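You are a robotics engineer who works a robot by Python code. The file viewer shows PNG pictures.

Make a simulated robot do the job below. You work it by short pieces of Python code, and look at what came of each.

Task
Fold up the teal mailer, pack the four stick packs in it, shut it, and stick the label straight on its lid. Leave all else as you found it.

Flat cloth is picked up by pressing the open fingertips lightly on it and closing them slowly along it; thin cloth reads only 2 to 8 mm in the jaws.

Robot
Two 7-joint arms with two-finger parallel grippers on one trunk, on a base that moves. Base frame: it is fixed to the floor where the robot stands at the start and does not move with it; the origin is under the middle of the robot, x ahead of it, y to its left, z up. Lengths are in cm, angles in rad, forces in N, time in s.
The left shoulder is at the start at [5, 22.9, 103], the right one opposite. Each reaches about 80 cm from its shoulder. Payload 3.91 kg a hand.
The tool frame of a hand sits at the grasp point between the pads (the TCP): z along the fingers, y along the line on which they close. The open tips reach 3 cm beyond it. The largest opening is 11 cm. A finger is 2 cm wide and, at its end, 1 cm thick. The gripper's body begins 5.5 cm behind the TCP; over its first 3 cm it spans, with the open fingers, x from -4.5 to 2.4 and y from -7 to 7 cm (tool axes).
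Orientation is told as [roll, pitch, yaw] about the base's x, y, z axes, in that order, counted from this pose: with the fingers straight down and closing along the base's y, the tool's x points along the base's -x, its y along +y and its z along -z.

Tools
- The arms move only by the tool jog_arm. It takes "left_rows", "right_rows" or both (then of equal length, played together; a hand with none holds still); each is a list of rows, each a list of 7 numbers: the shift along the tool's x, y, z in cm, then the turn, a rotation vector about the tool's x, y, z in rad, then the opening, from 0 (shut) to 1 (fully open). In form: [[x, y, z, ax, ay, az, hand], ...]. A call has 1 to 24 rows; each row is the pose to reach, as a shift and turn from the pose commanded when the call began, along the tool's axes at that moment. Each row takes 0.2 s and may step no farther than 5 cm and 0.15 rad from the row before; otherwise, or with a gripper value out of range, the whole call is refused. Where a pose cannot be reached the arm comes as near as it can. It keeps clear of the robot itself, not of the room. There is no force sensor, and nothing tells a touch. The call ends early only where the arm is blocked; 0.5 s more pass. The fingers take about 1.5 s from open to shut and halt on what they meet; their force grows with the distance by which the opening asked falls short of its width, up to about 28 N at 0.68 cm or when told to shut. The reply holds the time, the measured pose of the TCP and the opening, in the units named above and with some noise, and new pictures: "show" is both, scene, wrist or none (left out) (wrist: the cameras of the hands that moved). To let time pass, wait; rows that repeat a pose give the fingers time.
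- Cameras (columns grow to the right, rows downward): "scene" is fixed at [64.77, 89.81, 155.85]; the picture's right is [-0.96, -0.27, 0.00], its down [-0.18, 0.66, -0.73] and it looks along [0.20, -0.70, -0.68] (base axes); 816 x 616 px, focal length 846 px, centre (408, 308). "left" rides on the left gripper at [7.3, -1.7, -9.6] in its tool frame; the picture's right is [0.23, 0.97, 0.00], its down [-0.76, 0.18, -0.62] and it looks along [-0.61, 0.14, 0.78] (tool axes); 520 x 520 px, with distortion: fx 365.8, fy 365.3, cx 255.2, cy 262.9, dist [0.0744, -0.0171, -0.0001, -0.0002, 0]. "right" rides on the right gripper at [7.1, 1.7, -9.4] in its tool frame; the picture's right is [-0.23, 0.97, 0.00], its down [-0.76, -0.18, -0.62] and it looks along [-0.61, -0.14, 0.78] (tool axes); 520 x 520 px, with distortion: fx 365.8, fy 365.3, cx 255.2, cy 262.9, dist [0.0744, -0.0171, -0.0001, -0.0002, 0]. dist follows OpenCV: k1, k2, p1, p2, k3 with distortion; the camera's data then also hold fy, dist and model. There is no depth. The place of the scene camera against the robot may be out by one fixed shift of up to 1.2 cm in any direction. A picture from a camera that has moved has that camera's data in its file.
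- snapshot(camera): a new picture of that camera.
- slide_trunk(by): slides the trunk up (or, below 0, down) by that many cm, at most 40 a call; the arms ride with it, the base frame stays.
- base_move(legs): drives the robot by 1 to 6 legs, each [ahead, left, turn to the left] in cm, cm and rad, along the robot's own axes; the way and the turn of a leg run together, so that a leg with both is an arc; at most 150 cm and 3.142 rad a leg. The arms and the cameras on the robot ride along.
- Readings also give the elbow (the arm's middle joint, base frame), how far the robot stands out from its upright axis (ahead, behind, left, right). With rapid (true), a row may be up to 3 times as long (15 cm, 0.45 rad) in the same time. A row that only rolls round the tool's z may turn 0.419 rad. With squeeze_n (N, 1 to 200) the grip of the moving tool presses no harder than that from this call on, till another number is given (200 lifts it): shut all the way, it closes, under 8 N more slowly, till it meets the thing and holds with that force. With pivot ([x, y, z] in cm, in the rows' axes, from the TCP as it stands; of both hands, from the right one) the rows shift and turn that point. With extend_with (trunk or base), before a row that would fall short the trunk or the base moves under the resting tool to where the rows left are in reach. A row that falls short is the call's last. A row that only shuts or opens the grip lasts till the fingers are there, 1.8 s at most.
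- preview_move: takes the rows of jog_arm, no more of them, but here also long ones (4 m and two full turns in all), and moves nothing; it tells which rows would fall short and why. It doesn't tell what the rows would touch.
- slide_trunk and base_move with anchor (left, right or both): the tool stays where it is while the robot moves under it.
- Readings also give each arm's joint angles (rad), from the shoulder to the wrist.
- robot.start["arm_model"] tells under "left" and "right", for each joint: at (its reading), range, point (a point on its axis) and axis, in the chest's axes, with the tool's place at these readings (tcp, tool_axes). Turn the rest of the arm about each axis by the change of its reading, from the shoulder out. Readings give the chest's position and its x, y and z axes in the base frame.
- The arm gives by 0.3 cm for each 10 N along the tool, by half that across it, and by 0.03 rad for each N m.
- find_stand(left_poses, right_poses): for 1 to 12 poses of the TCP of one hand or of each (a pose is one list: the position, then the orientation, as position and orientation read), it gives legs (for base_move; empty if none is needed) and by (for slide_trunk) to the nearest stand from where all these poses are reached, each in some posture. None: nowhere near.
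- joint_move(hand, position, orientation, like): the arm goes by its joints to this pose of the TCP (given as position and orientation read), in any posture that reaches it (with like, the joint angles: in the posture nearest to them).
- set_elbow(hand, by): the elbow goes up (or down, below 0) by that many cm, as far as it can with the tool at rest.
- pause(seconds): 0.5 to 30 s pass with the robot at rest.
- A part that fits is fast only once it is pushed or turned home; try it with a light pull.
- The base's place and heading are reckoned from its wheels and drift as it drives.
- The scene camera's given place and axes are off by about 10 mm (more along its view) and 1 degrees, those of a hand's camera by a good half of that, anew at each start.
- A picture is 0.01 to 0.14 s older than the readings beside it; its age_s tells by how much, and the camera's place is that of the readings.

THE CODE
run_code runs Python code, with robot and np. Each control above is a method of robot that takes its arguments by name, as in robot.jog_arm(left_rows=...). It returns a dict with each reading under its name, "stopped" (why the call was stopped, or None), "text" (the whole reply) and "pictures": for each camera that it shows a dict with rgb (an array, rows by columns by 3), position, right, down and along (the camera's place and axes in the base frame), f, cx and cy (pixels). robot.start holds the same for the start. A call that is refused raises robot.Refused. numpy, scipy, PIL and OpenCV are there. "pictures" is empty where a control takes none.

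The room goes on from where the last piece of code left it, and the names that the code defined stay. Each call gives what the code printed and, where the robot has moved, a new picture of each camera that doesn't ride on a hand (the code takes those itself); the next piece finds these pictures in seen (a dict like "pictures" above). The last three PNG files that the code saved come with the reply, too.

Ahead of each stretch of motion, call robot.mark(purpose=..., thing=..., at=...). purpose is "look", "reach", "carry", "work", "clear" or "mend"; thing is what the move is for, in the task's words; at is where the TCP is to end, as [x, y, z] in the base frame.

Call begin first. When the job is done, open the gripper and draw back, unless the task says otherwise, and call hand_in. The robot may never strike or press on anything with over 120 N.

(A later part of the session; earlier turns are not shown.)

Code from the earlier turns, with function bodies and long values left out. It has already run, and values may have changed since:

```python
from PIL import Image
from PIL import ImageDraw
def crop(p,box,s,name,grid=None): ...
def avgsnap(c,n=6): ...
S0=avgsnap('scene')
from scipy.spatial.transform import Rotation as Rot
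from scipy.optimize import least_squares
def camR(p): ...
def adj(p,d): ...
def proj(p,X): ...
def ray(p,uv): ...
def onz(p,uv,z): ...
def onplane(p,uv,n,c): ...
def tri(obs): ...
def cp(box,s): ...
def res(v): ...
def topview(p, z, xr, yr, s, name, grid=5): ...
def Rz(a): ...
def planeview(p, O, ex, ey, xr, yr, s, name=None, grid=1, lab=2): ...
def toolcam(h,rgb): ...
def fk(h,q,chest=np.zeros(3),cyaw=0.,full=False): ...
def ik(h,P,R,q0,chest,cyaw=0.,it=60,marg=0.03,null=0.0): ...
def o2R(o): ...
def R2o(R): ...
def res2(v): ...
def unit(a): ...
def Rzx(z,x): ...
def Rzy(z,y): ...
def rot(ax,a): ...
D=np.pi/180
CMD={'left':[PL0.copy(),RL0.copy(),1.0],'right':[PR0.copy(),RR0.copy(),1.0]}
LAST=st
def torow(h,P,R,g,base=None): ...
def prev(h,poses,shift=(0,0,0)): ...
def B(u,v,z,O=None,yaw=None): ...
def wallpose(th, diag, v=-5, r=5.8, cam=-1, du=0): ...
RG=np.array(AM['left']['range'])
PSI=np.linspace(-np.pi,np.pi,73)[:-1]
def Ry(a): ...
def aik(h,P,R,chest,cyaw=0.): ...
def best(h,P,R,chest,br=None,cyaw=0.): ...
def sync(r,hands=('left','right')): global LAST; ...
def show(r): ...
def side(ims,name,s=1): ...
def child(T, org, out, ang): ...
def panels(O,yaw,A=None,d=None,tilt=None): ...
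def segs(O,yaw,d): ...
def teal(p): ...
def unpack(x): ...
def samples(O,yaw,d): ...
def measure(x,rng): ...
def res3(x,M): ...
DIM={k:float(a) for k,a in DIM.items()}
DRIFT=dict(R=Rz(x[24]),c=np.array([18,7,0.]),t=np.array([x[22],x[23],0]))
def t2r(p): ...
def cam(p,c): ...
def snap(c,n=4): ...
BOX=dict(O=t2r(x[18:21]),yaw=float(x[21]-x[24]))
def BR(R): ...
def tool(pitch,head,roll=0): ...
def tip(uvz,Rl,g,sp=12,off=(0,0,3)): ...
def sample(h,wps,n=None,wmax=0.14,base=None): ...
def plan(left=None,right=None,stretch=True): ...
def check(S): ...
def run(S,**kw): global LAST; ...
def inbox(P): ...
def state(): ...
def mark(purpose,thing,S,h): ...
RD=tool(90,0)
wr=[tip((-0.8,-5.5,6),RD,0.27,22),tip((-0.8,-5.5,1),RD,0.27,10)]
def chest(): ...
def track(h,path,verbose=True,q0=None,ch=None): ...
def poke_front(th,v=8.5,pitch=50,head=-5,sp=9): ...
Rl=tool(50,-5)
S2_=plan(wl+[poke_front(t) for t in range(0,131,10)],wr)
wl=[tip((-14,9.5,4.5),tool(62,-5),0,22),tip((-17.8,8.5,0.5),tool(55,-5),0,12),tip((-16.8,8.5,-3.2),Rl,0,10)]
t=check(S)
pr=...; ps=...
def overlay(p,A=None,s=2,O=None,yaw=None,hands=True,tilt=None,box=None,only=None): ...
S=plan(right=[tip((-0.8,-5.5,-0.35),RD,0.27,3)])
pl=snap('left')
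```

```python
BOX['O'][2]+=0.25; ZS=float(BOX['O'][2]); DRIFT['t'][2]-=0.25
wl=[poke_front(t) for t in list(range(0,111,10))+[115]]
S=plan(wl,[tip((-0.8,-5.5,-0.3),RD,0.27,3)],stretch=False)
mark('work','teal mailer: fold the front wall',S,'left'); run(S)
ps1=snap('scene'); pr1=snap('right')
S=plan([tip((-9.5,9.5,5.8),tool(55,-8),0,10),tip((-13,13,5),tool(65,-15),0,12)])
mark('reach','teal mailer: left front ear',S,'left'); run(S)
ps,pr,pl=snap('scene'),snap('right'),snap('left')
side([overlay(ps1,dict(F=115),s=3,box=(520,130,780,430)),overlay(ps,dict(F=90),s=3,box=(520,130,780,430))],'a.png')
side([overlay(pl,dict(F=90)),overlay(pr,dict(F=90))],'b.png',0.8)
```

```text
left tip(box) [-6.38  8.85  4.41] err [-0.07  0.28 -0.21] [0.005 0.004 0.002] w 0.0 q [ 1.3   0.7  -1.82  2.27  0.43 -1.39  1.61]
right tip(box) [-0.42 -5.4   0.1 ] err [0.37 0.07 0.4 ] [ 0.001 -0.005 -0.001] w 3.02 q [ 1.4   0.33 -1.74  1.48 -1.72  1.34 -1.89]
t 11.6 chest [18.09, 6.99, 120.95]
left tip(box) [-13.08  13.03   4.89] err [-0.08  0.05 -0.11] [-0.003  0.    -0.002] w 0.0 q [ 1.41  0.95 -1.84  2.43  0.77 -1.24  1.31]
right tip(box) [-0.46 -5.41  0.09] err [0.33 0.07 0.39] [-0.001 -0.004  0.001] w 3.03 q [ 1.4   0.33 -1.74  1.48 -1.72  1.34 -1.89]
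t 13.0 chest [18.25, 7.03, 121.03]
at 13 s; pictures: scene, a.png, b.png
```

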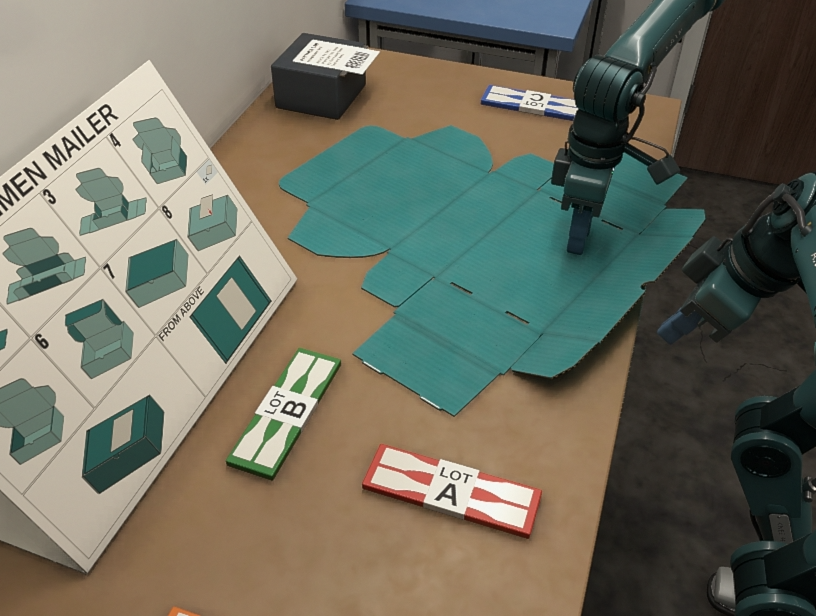

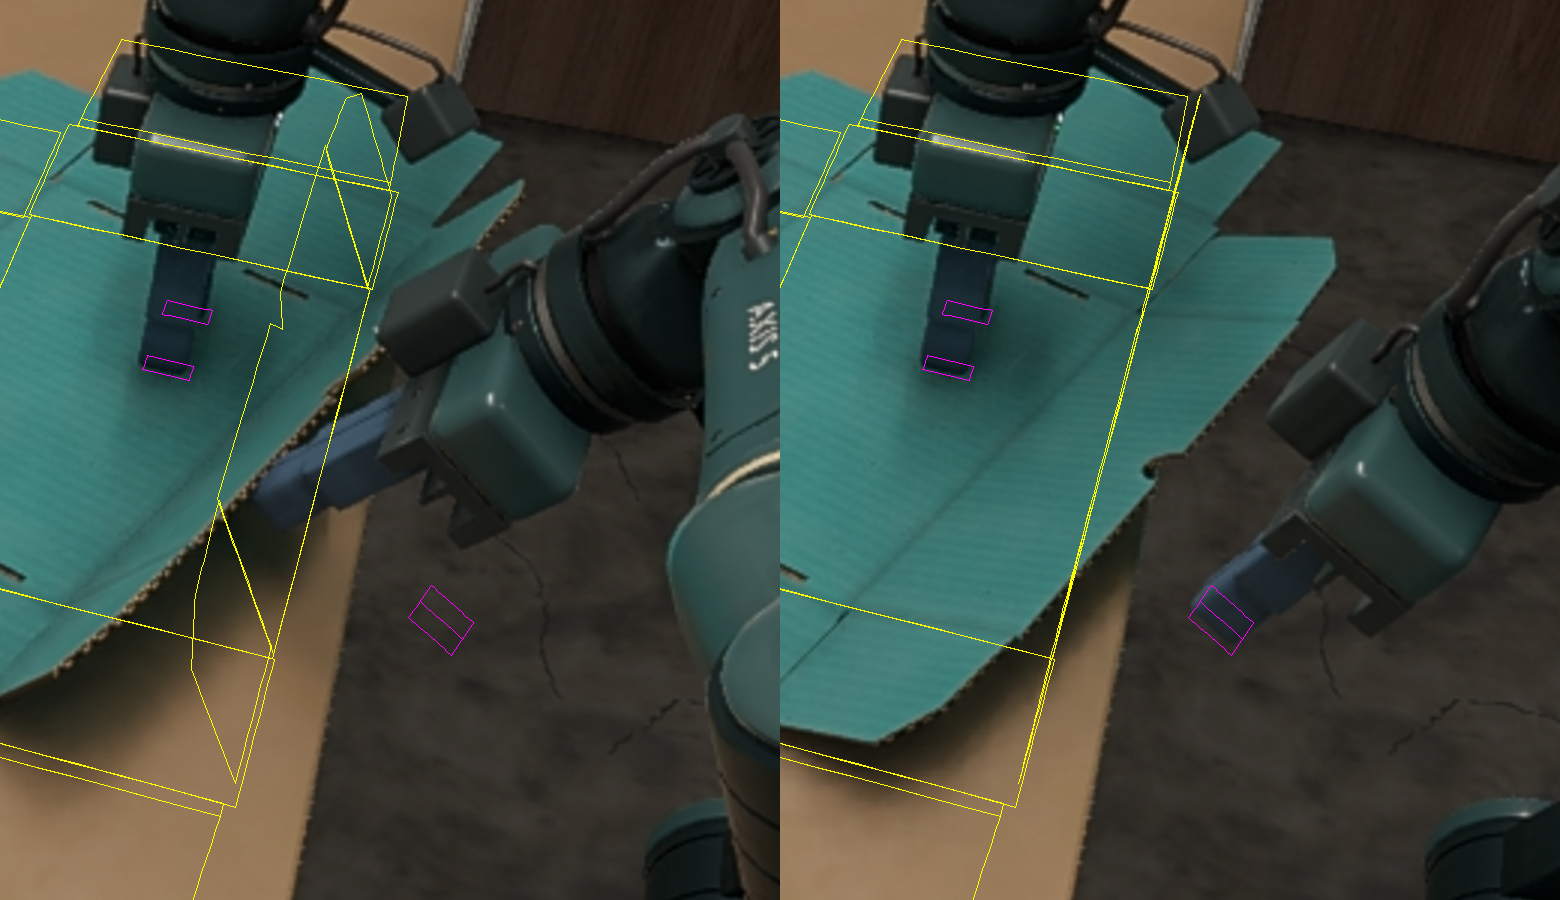

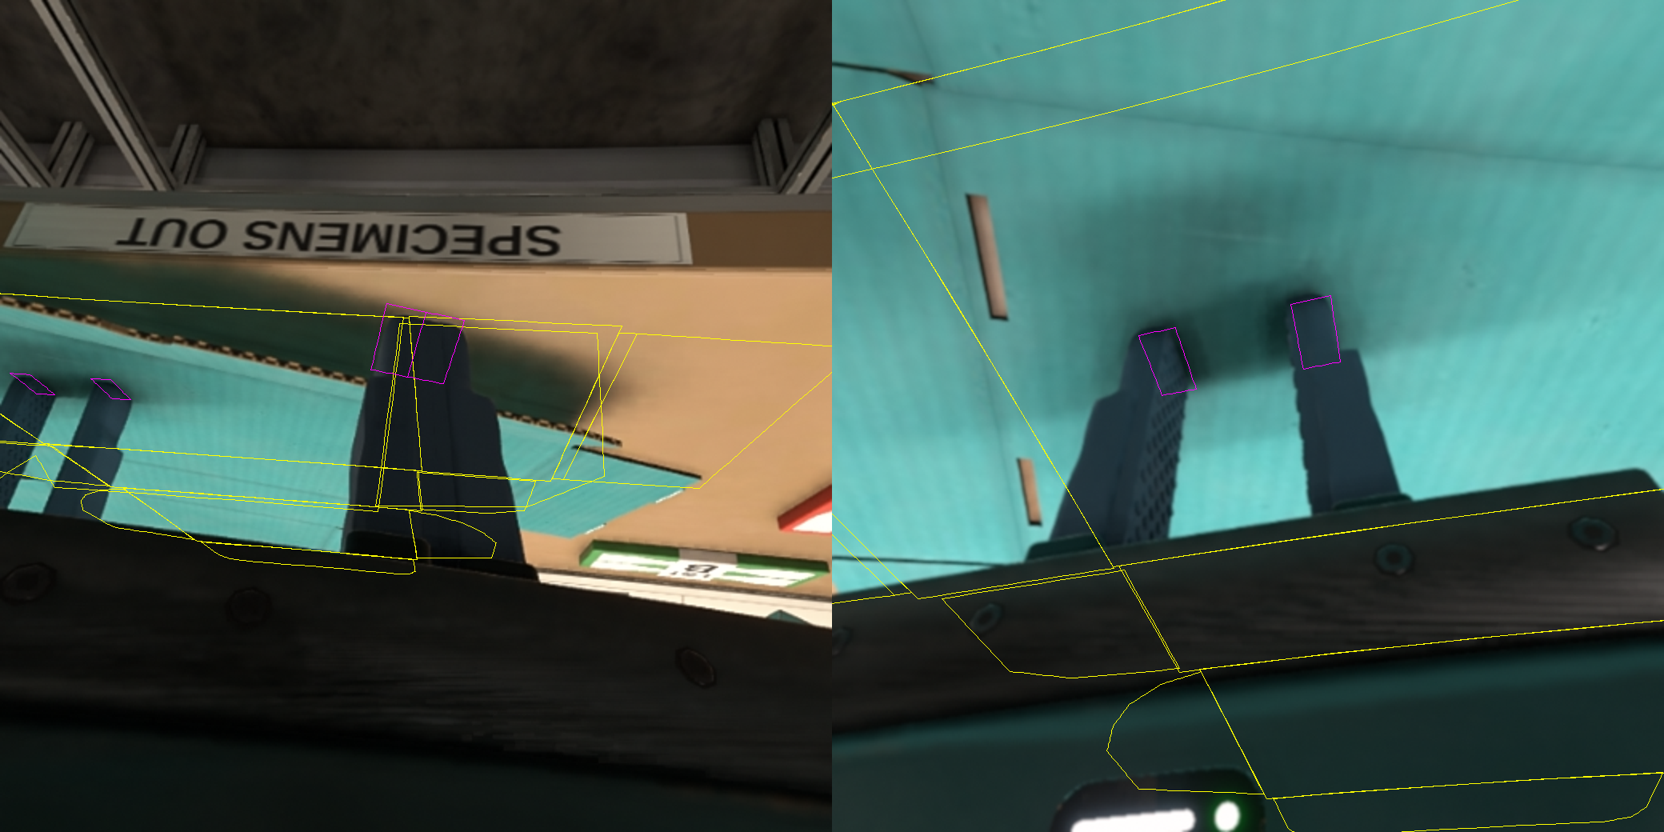

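```python
crop(ps1,(270,110,730,430),3.5,'a.png',grid=20)
crop(ps,(270,110,730,430),3.5,'b.png',grid=20)
```

```text
at 13 s; pictures: a.png, b.png
```

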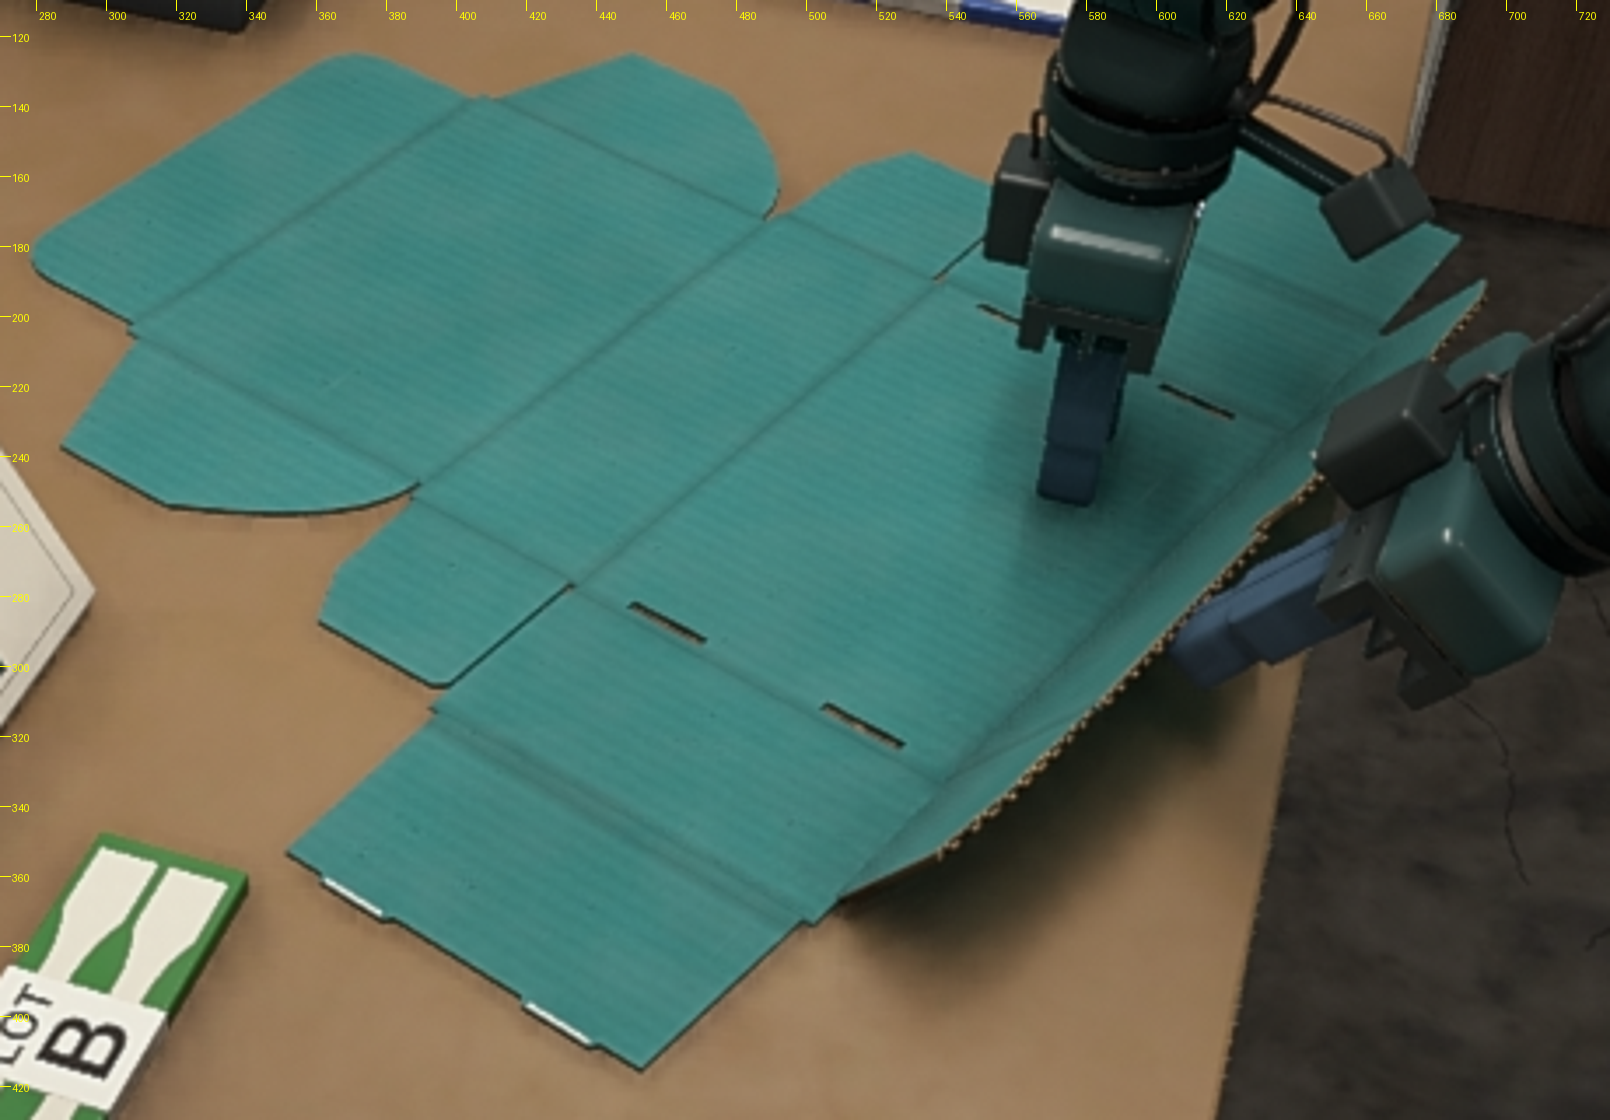

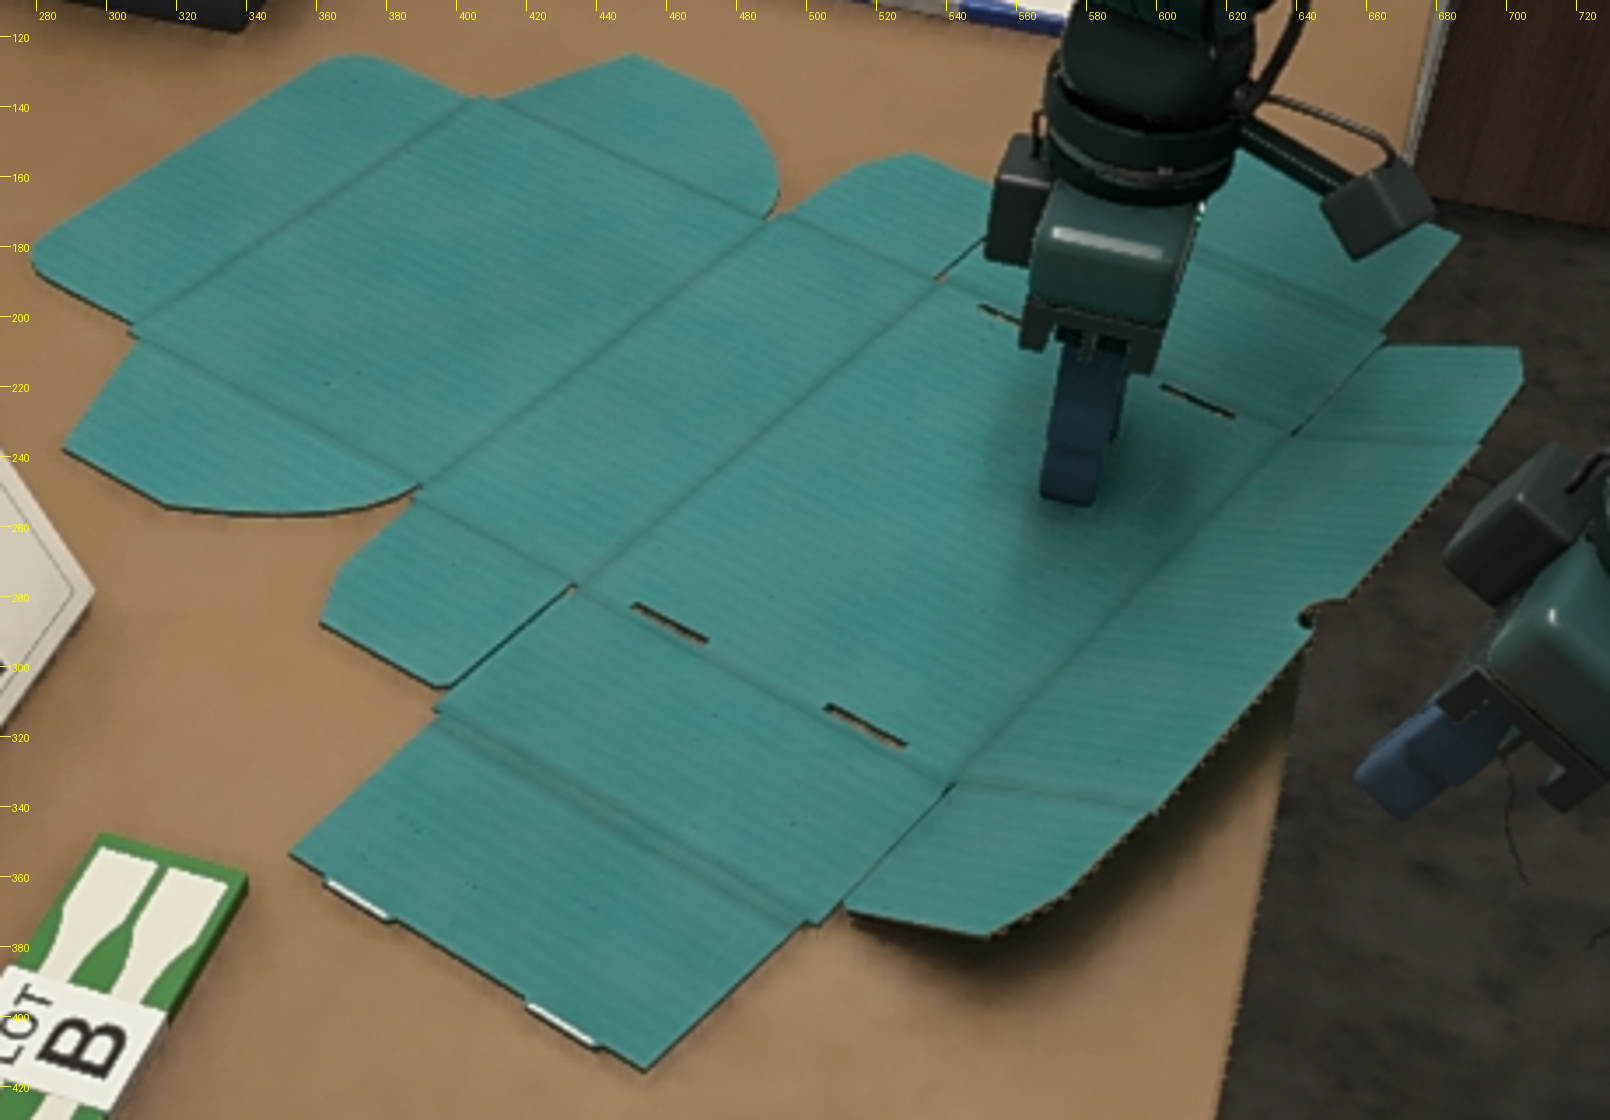

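```python
def fitbox(obs,A0,free,pose=True,O=None,yaw=None,tilt=False,prior=30,verbose=True):
    O=np.array(BOX['O'] if O is None else O,float); yaw=BOX['yaw'] if yaw is None else yaw
    def un(v):
        A=dict(A0); A.update({k:A0.get(k,0)+v[6+i] for i,k in enumerate(free)})
        return O+v[[0,1,3]],yaw+v[2],A,Rot.from_rotvec([v[4],v[5],0]).as_matrix()
    def rs(v):
        o,y,A,tl=un(v); W,T,Pg=panels(o,y,A,tilt=tl); r=[]
        for p,k,i,uv in obs:
            if isinstance(i,list):   # point on the edge between two vertices / local points
                a,b=[W[k][j] if isinstance(j,int) else T[k][0]@np.array(list(j)+[0]*(3-len(j)))+T[k][1] for j in i]
                d_=ray(p,uv); n=unit(np.cross(a-p['position'],b-p['position'])); r+=[p['f']*(d_@n),0]
            else:
                X=W[k][i] if isinstance(i,int) else T[k][0]@np.array(list(i)+[0]*(3-len(i)))+T[k][1]
                r+=list(proj(p,X)[0]-uv)
        w=1/10 if pose else 1e3
        r+=[v[0]*w,v[1]*w,v[2]*w*10]+[v[3]*(0.3 if tilt else 1e3),v[4]*(3 if tilt else 1e4),v[5]*(3 if tilt else 1e4)]+list(v[6:]/prior*0.3)
        return np.array(r)
    s=least_squares(rs,np.zeros(6+len(free)),loss='soft_l1'); o,y,A,tl=un(s.x)
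    if verbose: print('O',o.round(2),'yaw %.3f'%y,{k:round(float(A[k]),1) for k in free},'tilt',(s.x[4:6]/D).round(1),'res',np.linalg.norm(s.fun[:2*len(obs)].reshape(-1,2),axis=1).round(1))
    return o,y,A,tl
c=cp((270,110),3.5)
o1=[(ps1,'iL',1,c(287,851)),(ps1,'iL',2,c(641,1067)),(ps1,'dL',5,c(61,445)),(ps1,'dR',5,c(632,53)),(ps1,'iR',1,c(1461,236)),
    (ps1,'eFL',2,c(940,848)),(ps1,'eFR',2,c(1483,279)),(ps1,'F',[1,5],c(1100,703))]
fitbox(o1,dict(F=70),['F'])
o2=[(ps,'iL',1,c(289,852)),(ps,'iL',2,c(646,1068)),(ps,'dL',5,c(63,448)),(ps,'dR',5,c(634,54)),(ps,'iR',1,c(1461,236)),
    (ps,'eFL',2,c(988,934)),(ps,'eFL',3,c(1062,890)),(ps,'eFR',2,c(1520,348)),(ps,'eFR',3,c(1523,381)),(ps,'F',1,c(1152,809)),(ps,'F',5,c(1481,443))]
o,y,A,_=fitbox(o2,dict(F=35),['F','eFL','eFR'])
Rtip=np.array(LAST['right_position'])+3*o2R(LAST['right_orientation'])[:,2]
BOX0=dict(O=BOX['O'].copy(),yaw=BOX['yaw']); BOX['O'],BOX['yaw']=o,y
print(inbox(Rtip))
TE=[onz(ps,uv,ZS-0.28) for uv in ((580,614),(600,500),(660,205),(679,99))]; print(np.array(TE))
```

```text
O [70.27  6.03 86.24] yaw -0.391 {'F': 53.8} tilt [0. 0.] res [0.3 0.3 0.1 0.1 0.4 1.2 1.  0.3]
O [70.2   6.06 86.24] yaw -0.390 {'F': 24.6, 'eFL': 0.2, 'eFR': -0.7} tilt [0. 0.] res [0.4 0.3 0.6 0.5 0.1 0.9 0.8 0.2 0.5 0.7 0.8]
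[-2.739 -5.142  0.09 ]
[[ 58.53   52.733  85.96 ]
 [ 58.281  40.594  85.96 ]
 [ 56.171  -9.6    85.96 ]
 [ 55.295 -39.77   85.96 ]]
at 13 s; pictures: none, as the robot has not moved
```

```python
# table edge, from the first scene picture
p=cam(S0,'scene'); f=p['rgb'].astype(float); E=[]
for row in list(range(105,195,10))+list(range(410,612,10)):
    c0=int(679-(row-99)*(679-580)/(614-99)); seg=f[row,c0-12:c0+12,0]-f[row,c0-12:c0+12,2]
    j=np.argmax(seg<seg[:4].mean()*0.55); E.append(onz(p,(c0-12+j-0.5,row),ZS-0.28))
E=np.array(E); k=np.polyfit(E[:,1],E[:,0],1); print(k,np.abs(np.polyval(k,E[:,1])-E[:,0]).round(1))
TEDGE=k
def fwpose(th,g,O,yaw,v=5,r=6.3,dg=0,up=0,sp=10,back=0):
    t=th*D; w=np.array([-np.cos(t),0,np.sin(t)]); n=np.array([np.sin(t),0,np.cos(t)]); vv=np.array([0,1.,0])
    z=-w*np.cos(dg*D)-vv*np.sin(dg*D)
    return (B(*(np.array([-DIM['a'],v,0])+w*r+n*(up-0.14)-z*back),O=O,yaw=yaw),Rz(yaw)@Rzx(z,vv),g,sp)
O1,y1=BOX['O'].copy(),BOX['yaw']
y2=-float(np.arctan(k[0])); O2=np.array([np.polyval(k,6)+4.3,6,ZS]); print(O2,y2)
wl=[fwpose(36,0.3,O1,y1,back=6.5,up=-0.3,sp=12),fwpose(32,0.27,O1,y1,back=4,up=-0.4,sp=8),fwpose(32,0.27,O1,y1,up=0.3,sp=6)]
S=plan(wl); check(S); track('left',S['left'])
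def mixp(s): return O1+(O2-O1)*s, y1+(y2-y1)*s
wl2=[fwpose(32,0,O1,y1)]+[fwpose(32+38*s,0,*mixp(s)) for s in np.linspace(0.2,1,5)]+[fwpose(t,0,O2,y2) for t in list(range(80,121,10))+[124,110,100,90]]
S2_=plan(wl+wl2); check(S2_); track('left',S2_['left'])
RS=lambda p,hd=90: tool(p,hd,90)
print(RS(40)); print(tool(90,0))
```

```text
[ 0.031 56.812] [0.7 0.7 0.6 0.6 0.6 0.5 1.6 1.6 1.6 0.1 0.1 0.1 0.1 0.1 0.1 0.  0.  0.  0.1 0.1 0.1 0.1 0.  0.  0.  0.  0.  0.  0.  0. ]
[61.296  6.    86.24 ] -0.03067445556240731
18 rows; every row is in reach
left min margin 0.05 at row 7/18 [ 1.37  0.8  -2.    2.46  0.28 -1.38  0.73] max step 0.12 end [ 1.2   0.74 -2.01  2.18 -0.2  -1.11  0.15] psi 1.7
36 rows; every row is in reach
left min margin 0.05 at row 6/36 [ 1.39  0.81 -1.99  2.46  0.33 -1.38  0.8 ] max step 0.20 end [ 1.25  0.43 -1.55  1.97  1.26 -1.58 -0.06] psi 1.4
[[-1.    -0.     0.   ]
 [-0.     0.643  0.766]
 [-0.     0.766 -0.643]]
[[-1.  0.  0.]
 [ 0.  1.  0.]
 [-0.  0. -1.]]
at 13 s; pictures: scene
```

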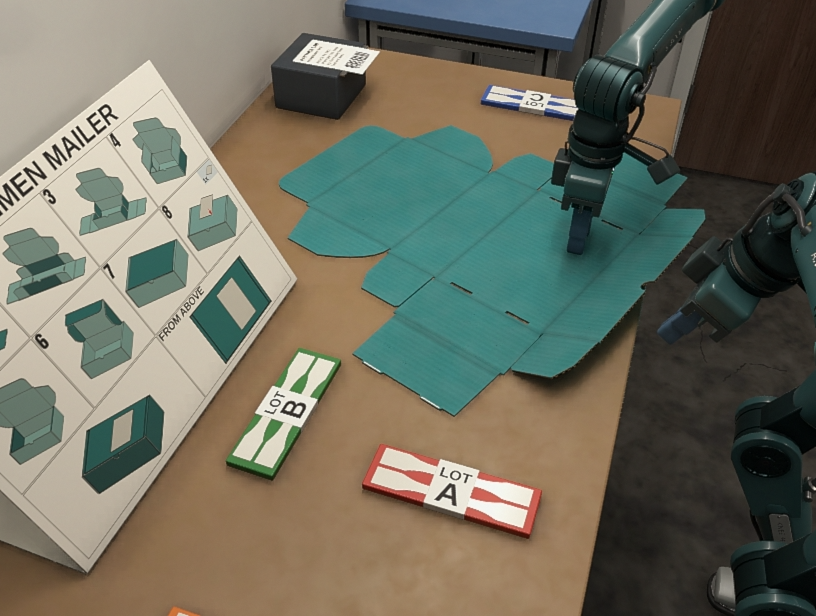

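```python
TEDGE=np.array([0.036,56.7]); y2=-0.036; O2=np.array([61.2,6,ZS])
wl=[fwpose(36,0.3,O1,y1,back=6.5,up=-0.3,sp=12),fwpose(32,0.27,O1,y1,back=4,up=-0.4,sp=8),fwpose(32,0.27,O1,y1,up=0.6,sp=6),fwpose(32,0,O1,y1)+(0.8,)]
S=plan(wl); t=check(S)
if 'every row' in t:
    mark('mend','teal mailer: grip the front wall',S,'left'); run(S)
    ps,pl=snap('scene'),snap('left')
    side([overlay(ps,dict(F=32),s=3,box=(480,150,800,450)),overlay(pl,dict(F=32))],'a.png',0.8)
```

```text
22 rows; every row is in reach
left tip(box) [-10.51   5.08   1.52] err [ 0.1   0.06 -0.09] [ 0.003  0.005 -0.004] w 0.26 q [ 1.33  0.68 -2.17  2.17 -0.2  -1.13  0.28]
right tip(box) [-2.77 -5.1   0.1 ] err [0.32 0.11 0.4 ] [ 0.001 -0.004 -0.001] w 3.02 q [ 1.4   0.32 -1.74  1.48 -1.72  1.33 -1.89]
t 17.8 chest [18.16, 6.99, 121.16]
at 18 s; pictures: scene, a.png
```

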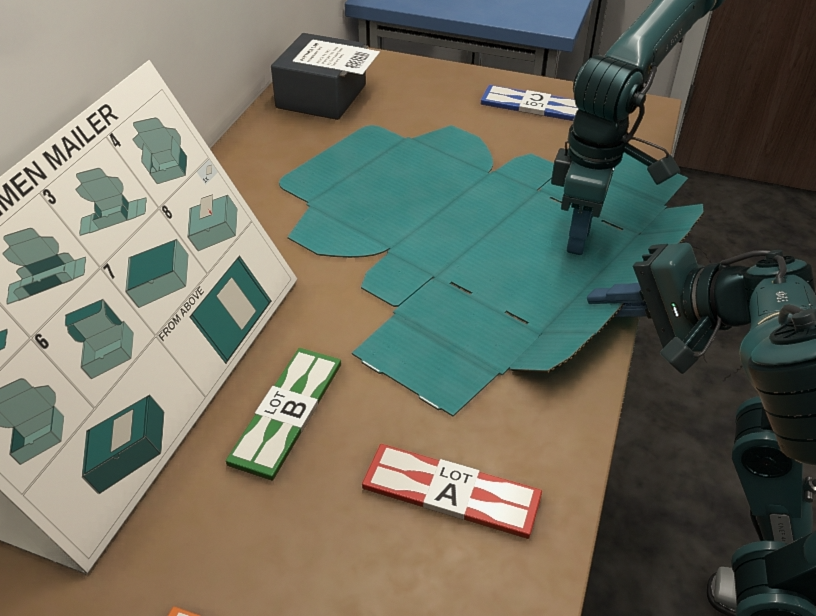

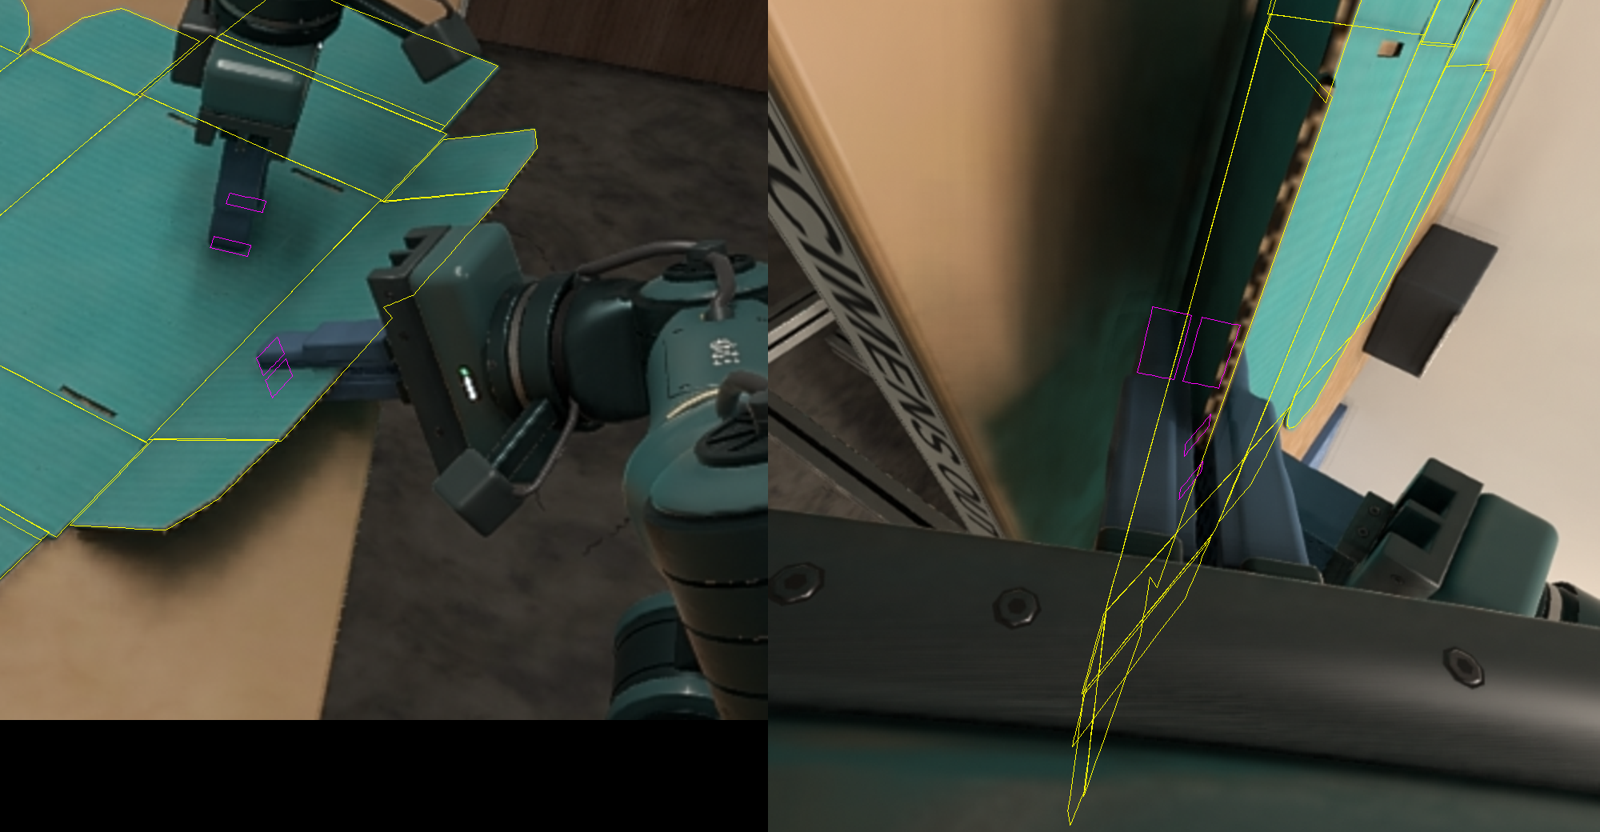

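```python
BOX['O'],BOX['yaw']=O2.copy(),y2
c0=CMD['left']; r0=CMD['right']
wl=[(c0[0],c0[1],0,10,0.5)]+[fwpose(32+38*s,0,*mixp(s),sp=7) for s in np.linspace(0.2,1,5)]+[fwpose(t,0,O2,y2) for t in list(range(80,121,10))+[124]]+[fwpose(124,0,O2,y2)+(0.2,)]+[fwpose(t,0,O2,y2) for t in (110,100,90)]
wr=[(r0[0]+[0,0,4],r0[1],0.2,12),tip((9,-15,8),tool(70,80,80),0,12),tip((17,-22,5),tool(42,80,90),0,10)]
S=plan(wl,wr,stretch=False); t=check(S); track('right',S['right'])
if 'every row' in t:
    mark('work','teal mailer: set it straight and fold the front wall',S,'left'); run(S)
    ps,pl,pr=snap('scene'),snap('left'),snap('right')
    overlay(ps,dict(F=90)).save('a.png'); side([overlay(pl,dict(F=90)),overlay(pr,dict(F=90))],'b.png',0.8)
```

```text
22 rows; every row is in reach
right min margin 0.07 at row 14/22 [ 0.96  0.71 -0.89  0.99 -1.27  1.29 -2.94] max step 0.34 end [ 0.86  0.62 -0.59  0.99 -1.5   1.41 -2.91] psi 0.9
left tip(box) [-7.73  5.02  3.42] err [0.09 0.01 0.12] [ 0.001 -0.005  0.001] w 0.26 q [ 1.41  0.42 -1.72  1.98  1.35 -1.43 -0.03]
right tip(box) [ 16.93 -21.82   5.1 ] err [-0.06  0.18  0.1 ] [ 0.     0.001 -0.   ] w 0.0 q [ 1.14  0.78 -1.29  1.   -0.96  1.14 -3.  ]
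t 22.8 chest [18.19, 6.85, 121.05]
at 23 s; pictures: scene, a.png, b.png
```

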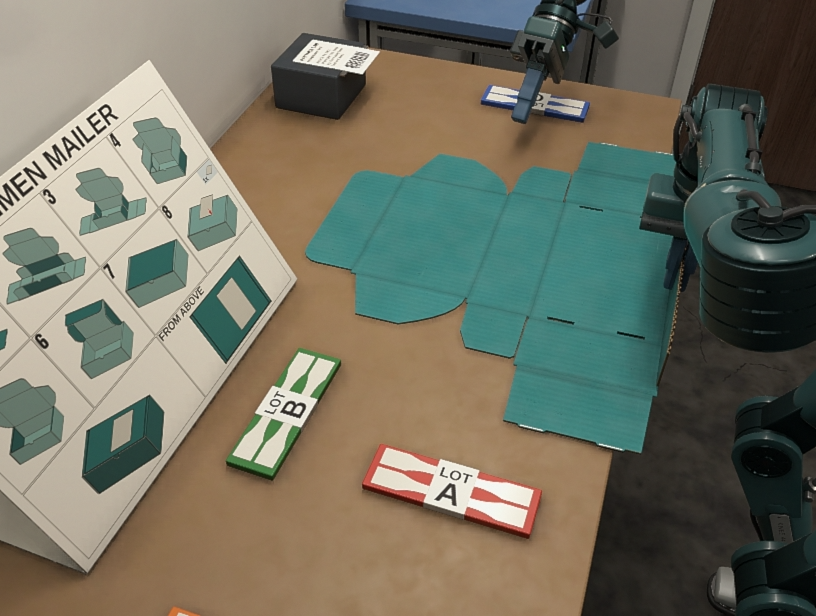

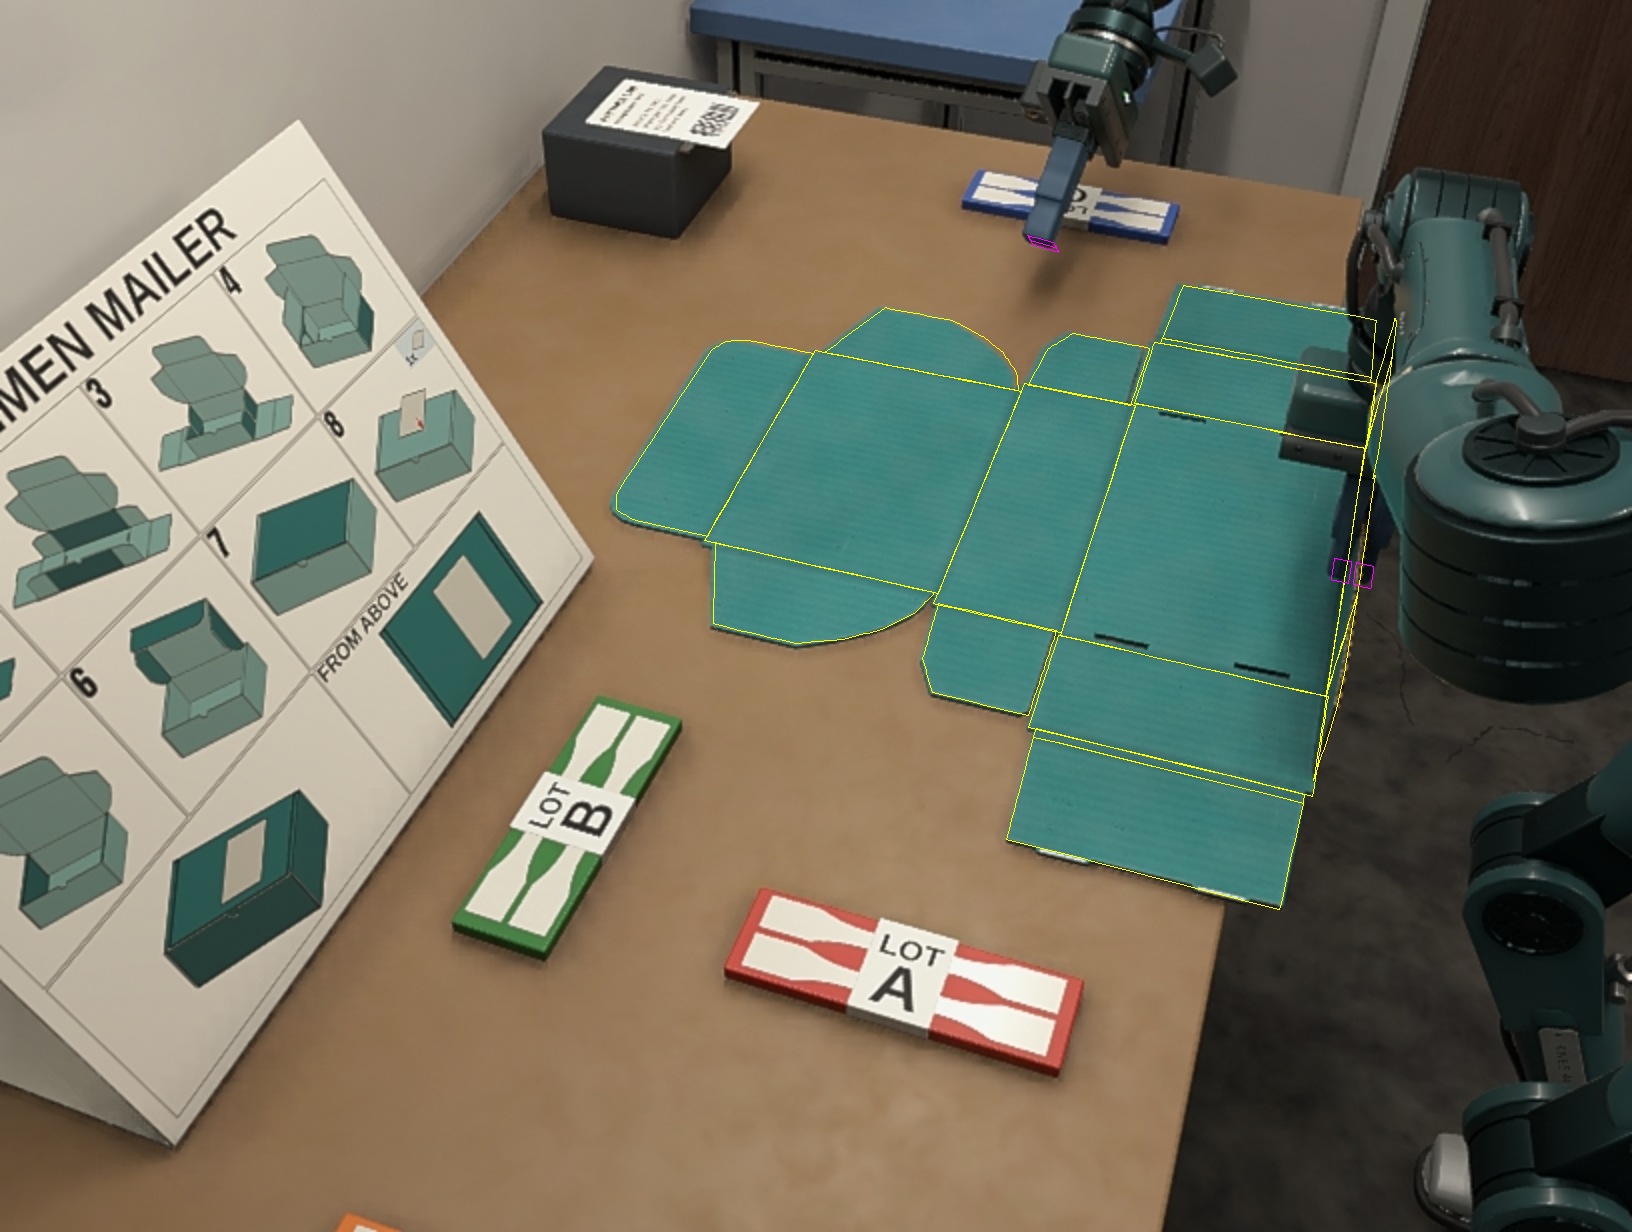

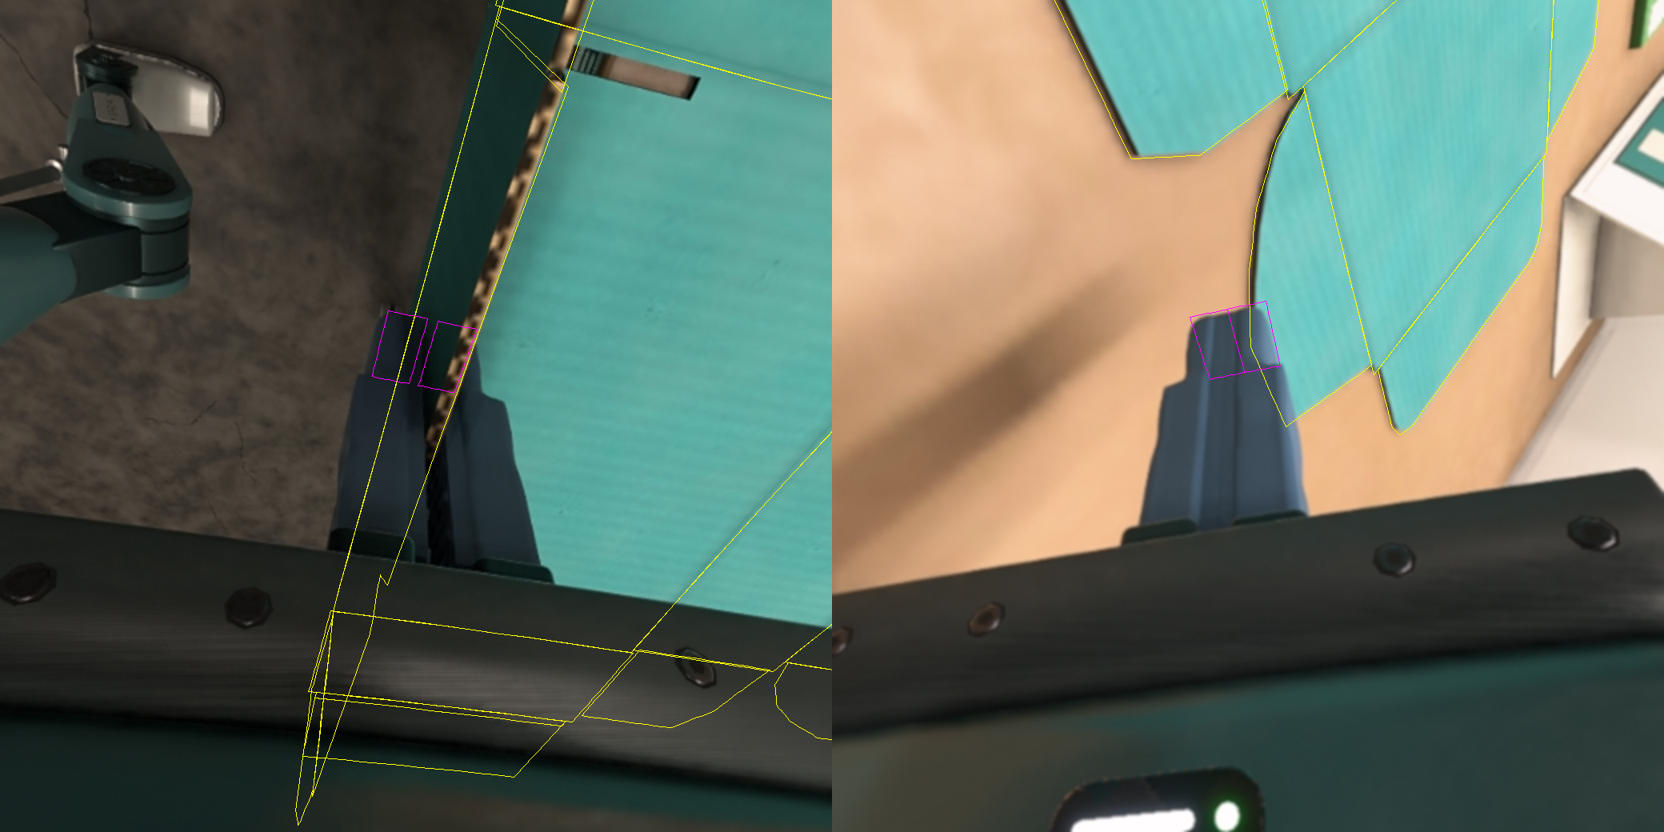

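```python
def back_poke(th,p,hd,r=10.3,v=-12.3,sp=9,lift=0):
    # closed fingertip behind the right dust flap's root, back wall folded by th
    t=th*D; w=np.array([np.cos(t),0,np.sin(t)]); n=np.array([-np.sin(t),0,np.cos(t)])
    c=np.array([DIM['a'],v,0])+w*r-n*(0.3+1.0*(abs(np.sin(t))+abs(np.cos(t))))
    c[2]-=2.4*np.tan(p*D)*max(np.cos(t),0)**2
    c[2]=max(c[2],0.85)
    return tip(c,tool(p,hd,90),0,sp)
ch,cy=chest()
for nm,w in [('in',tip((18,-12.3,0.85),tool(38,80,90),0))]+[(t,back_poke(t,p,h)) for t,p,h in ((30,28,82),(60,18,86),(90,18,92),(125,18,92))]+\
  [('earB0',tip((9.5,-16,3),tool(35,90,90),0)),('earB1',tip((3,-9.5,3),tool(35,90,90),0)),('earF0',tip((-9.5,-16,3),tool(35,90,90),0)),('earF1',tip((-3,-9.5,3),tool(35,90,90),0)),
   ('side0',tip((-6,-26,-2),tool(55,70,70),0)),('side1',tip((0,-13,12),tool(70,90,90),0)),('side2',tip((0,-12,2),tool(90,0,0),0))]:
    print(nm,inbox(w[0]+3*w[1][:,2]).round(1),best('right',w[0],w[1],ch,cyaw=cy))
def fwlift(h,th,g=0,sp=8):
    P,R,_,_=fwpose(th,g,O2+[0,0,h],y2); return (P,R,g,sp)
wl=[fwlift(4,78),fwlift(8,67)]
wr=[tip((16.8,-20.5,1.6),tool(38,80,90),0,5)]
S=plan(wl,wr); check(S); track('left',S['left']); track('right',S['right']);
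```

```text
in [ 18.  -12.3   0.8]  0.90[-0.3,2.4]  0.18[0.3,2.4]
30 [ 17.5 -12.3   2.8]  0.82[-0.3,2.4]  0.30[1.7,2.4]
60 [ 14.3 -12.3   7.9]  0.74[-0.3,2.4]  0.37[1.6,2.4]
90 [  9.  -12.3  10.3]  0.69[-0.1,2.4]  0.37[-0.1,2.4]
125 [  3.2 -12.3   9.4]  0.75[0.0,2.3]  0.38[0.0,2.3]
earB0 [  9.5 -16.    3. ]  0.81[-0.1,1.9]  0.27[0.3,2.4]
earB1 [ 3.  -9.5  3. ]  0.88[-0.2,1.9]  0.29[-0.2,2.3]
earF0 [ -9.5 -16.    3. ]  0.47[0.3,2.1]  0.24[0.3,2.1]
earF1 [-3.  -9.5  3. ]  0.64[-0.1,2.0]  0.36[-0.1,2.2]
side0 [ -6. -26.  -2.]  0.49[0.2,2.0]  0.24[0.7,2.0]
side1 [  0. -13.  12.]  0.55[0.7,2.3]  0.55[0.7,2.3]
side2 [ -0. -12.   2.]  0.68[0.8,2.4]  0.68[0.8,2.4]
5 rows; every row is in reach
left min margin 0.18 at row 5/5 [ 1.51  0.41 -1.66  2.34  1.07 -1.65  0.31] max step 0.09 end [ 1.51  0.41 -1.66  2.34  1.07 -1.65  0.31] psi 1.6
right min margin -0.01 at row 5/5 [ 0.79  0.55 -0.5   0.92 -1.52  1.38 -3.01] max step 0.30 end [ 0.79  0.55 -0.5   0.92 -1.52  1.38 -3.01] psi 0.8
at 23 s; pictures: scene
```

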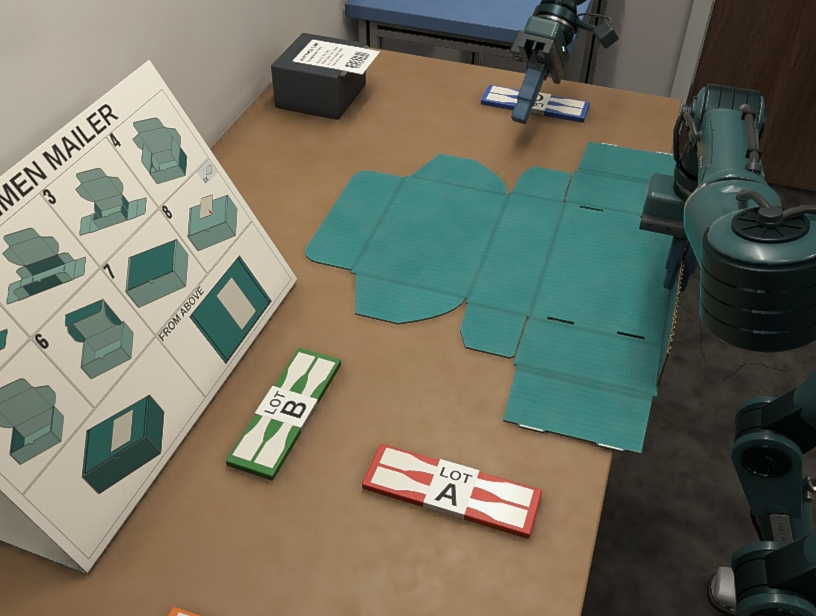

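```python
def back_poke(th,p,hd,r=10.5,v=-12.3,sp=9):
    t=th*D; w=np.array([np.cos(t),0,np.sin(t)]); n=np.array([-np.sin(t),0,np.cos(t)])
    c=np.array([DIM['a'],v,0])+w*r-n*(0.3+1.0*(abs(np.sin(t))+abs(np.cos(t))))
    c[2]-=2.4*np.tan(p*D)*max(np.cos(t),0)**2
    c[2]=max(c[2],0.85)
    return tip(c,tool(p,hd,180),0,sp)
wr=[tip((17,-21,1.6),tool(33,84,180),0,5)]
S=plan(wl,wr); check(S); track('right',S['right'])
full=wr+[tip((18.2,-12.3,0.85),tool(33,84,180),0)]+[back_poke(t,p,h) for t,p,h in ((30,26,85),(45,21,86),(60,18,88),(90,18,92),(125,18,92),(90,18,92))]+\
 [tip((10,-16,3),tool(33,88,180),0),tip((3,-9.5,3),tool(35,70,180),0),tip((-3,-21,3),tool(35,90,180),0),tip((-9.5,-16,3),tool(35,90,180),0),tip((-3,-9.5,3),tool(35,90,180),0),
  tip((-10,-24,3),tool(55,70,110),0),tip((-6,-26,-2),tool(55,70,90),0),tip((0,-13,12),tool(70,90,90),0),tip((0,-12,2),tool(90,0,0),0)]
S3=plan(right=full); o=track('right',S3['right']); print(np.array([a[0] for a in o])[::5]); check(S3)
```

```text
11 rows; every row is in reach
right min margin 0.15 at row 1/11 [ 1.06  0.74 -1.11  0.97 -1.09  1.22 -2.85] max step 0.19 end [ 1.02  0.63 -1.11  0.71 -0.91  1.29 -1.7 ] psi 1.3
right min margin 0.15 at row 1/72 [ 1.06  0.74 -1.11  0.97 -1.09  1.22 -2.85] max step 0.23 end [ 0.95  0.59 -1.14  1.83 -2.05  1.74 -2.01] psi 1.1
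[[ 1.058  0.743 -1.106  0.968 -1.088  1.221 -2.849]
 [ 1.051  0.676 -1.116  0.816 -1.     1.283 -2.281]
 [ 1.019  0.631 -1.11   0.712 -0.91   1.292 -1.7  ]
 [ 1.026  0.547 -1.177  0.782 -0.763  1.179 -1.686]
 [ 0.936  0.771 -1.09   1.208 -0.696  1.161 -1.596]
 [ 0.74   0.919 -0.957  1.528 -0.761  1.075 -1.527]
 [ 0.872  0.815 -1.045  1.269 -0.914  1.135 -1.505]
 [ 0.605  0.953 -0.983  1.858 -1.525  0.647 -0.757]
 [ 0.258  1.06  -0.525  1.771 -1.166  1.102 -1.357]
 [ 0.096  1.002 -0.449  2.005 -1.355  1.041 -1.19 ]
 [ 0.31   1.002 -0.619  1.994 -1.488  1.053 -1.301]
 [-0.232  1.493 -0.275  2.255 -1.563  0.711 -1.854]
 [ 0.165  1.193 -0.49   2.07  -1.695  1.05  -2.296]
 [ 0.645  0.796 -0.593  2.032 -1.819  1.657 -2.151]
 [ 0.886  0.606 -0.991  1.879 -2.027  1.776 -2.056]]
72 rows; every row is in reach
at 23 s; pictures: scene
```

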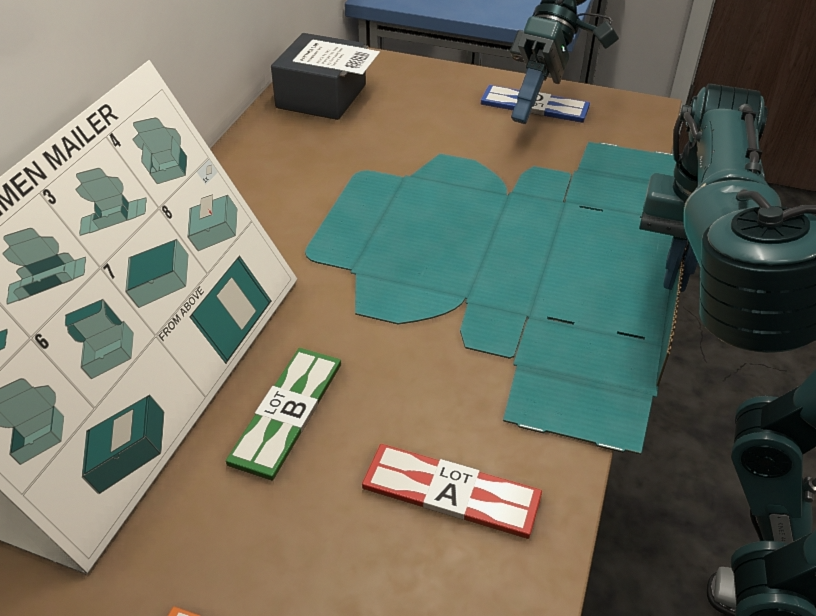

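```python
wr=[tip((17,-21.5,3.6),tool(38,83,150),0,5),tip((17.2,-21,1.6),tool(33,84,180),0,5)]
S=plan(wl,wr); t=check(S)
if 'every row' in t:
    mark('reach','teal mailer: get under the back wall',S,'right'); run(S)
    ps,pl,pr=snap('scene'),snap('left'),snap('right')
    crop(ps,(280,60,780,470),3,'a.png',grid=20); side([overlay(pl),overlay(pr)],'b.png',0.8)
```

```text
11 rows; every row is in reach
left tip(box) [-9.13  5.   11.04] err [-0.02  0.    0.06] [-0.001 -0.003  0.001] w 0.26 q [ 1.56  0.4  -1.72  2.34  1.08 -1.6   0.35]
right tip(box) [ 17.2  -20.94   1.6 ] err [-0.    0.07  0.01] [-0.003 -0.    -0.002] w 0.0 q [ 1.1   0.64 -1.36  0.67 -0.7   1.25 -1.77]
t 25.3 chest [18.25, 6.91, 121.49]
at 25 s; pictures: scene, a.png, b.png
```

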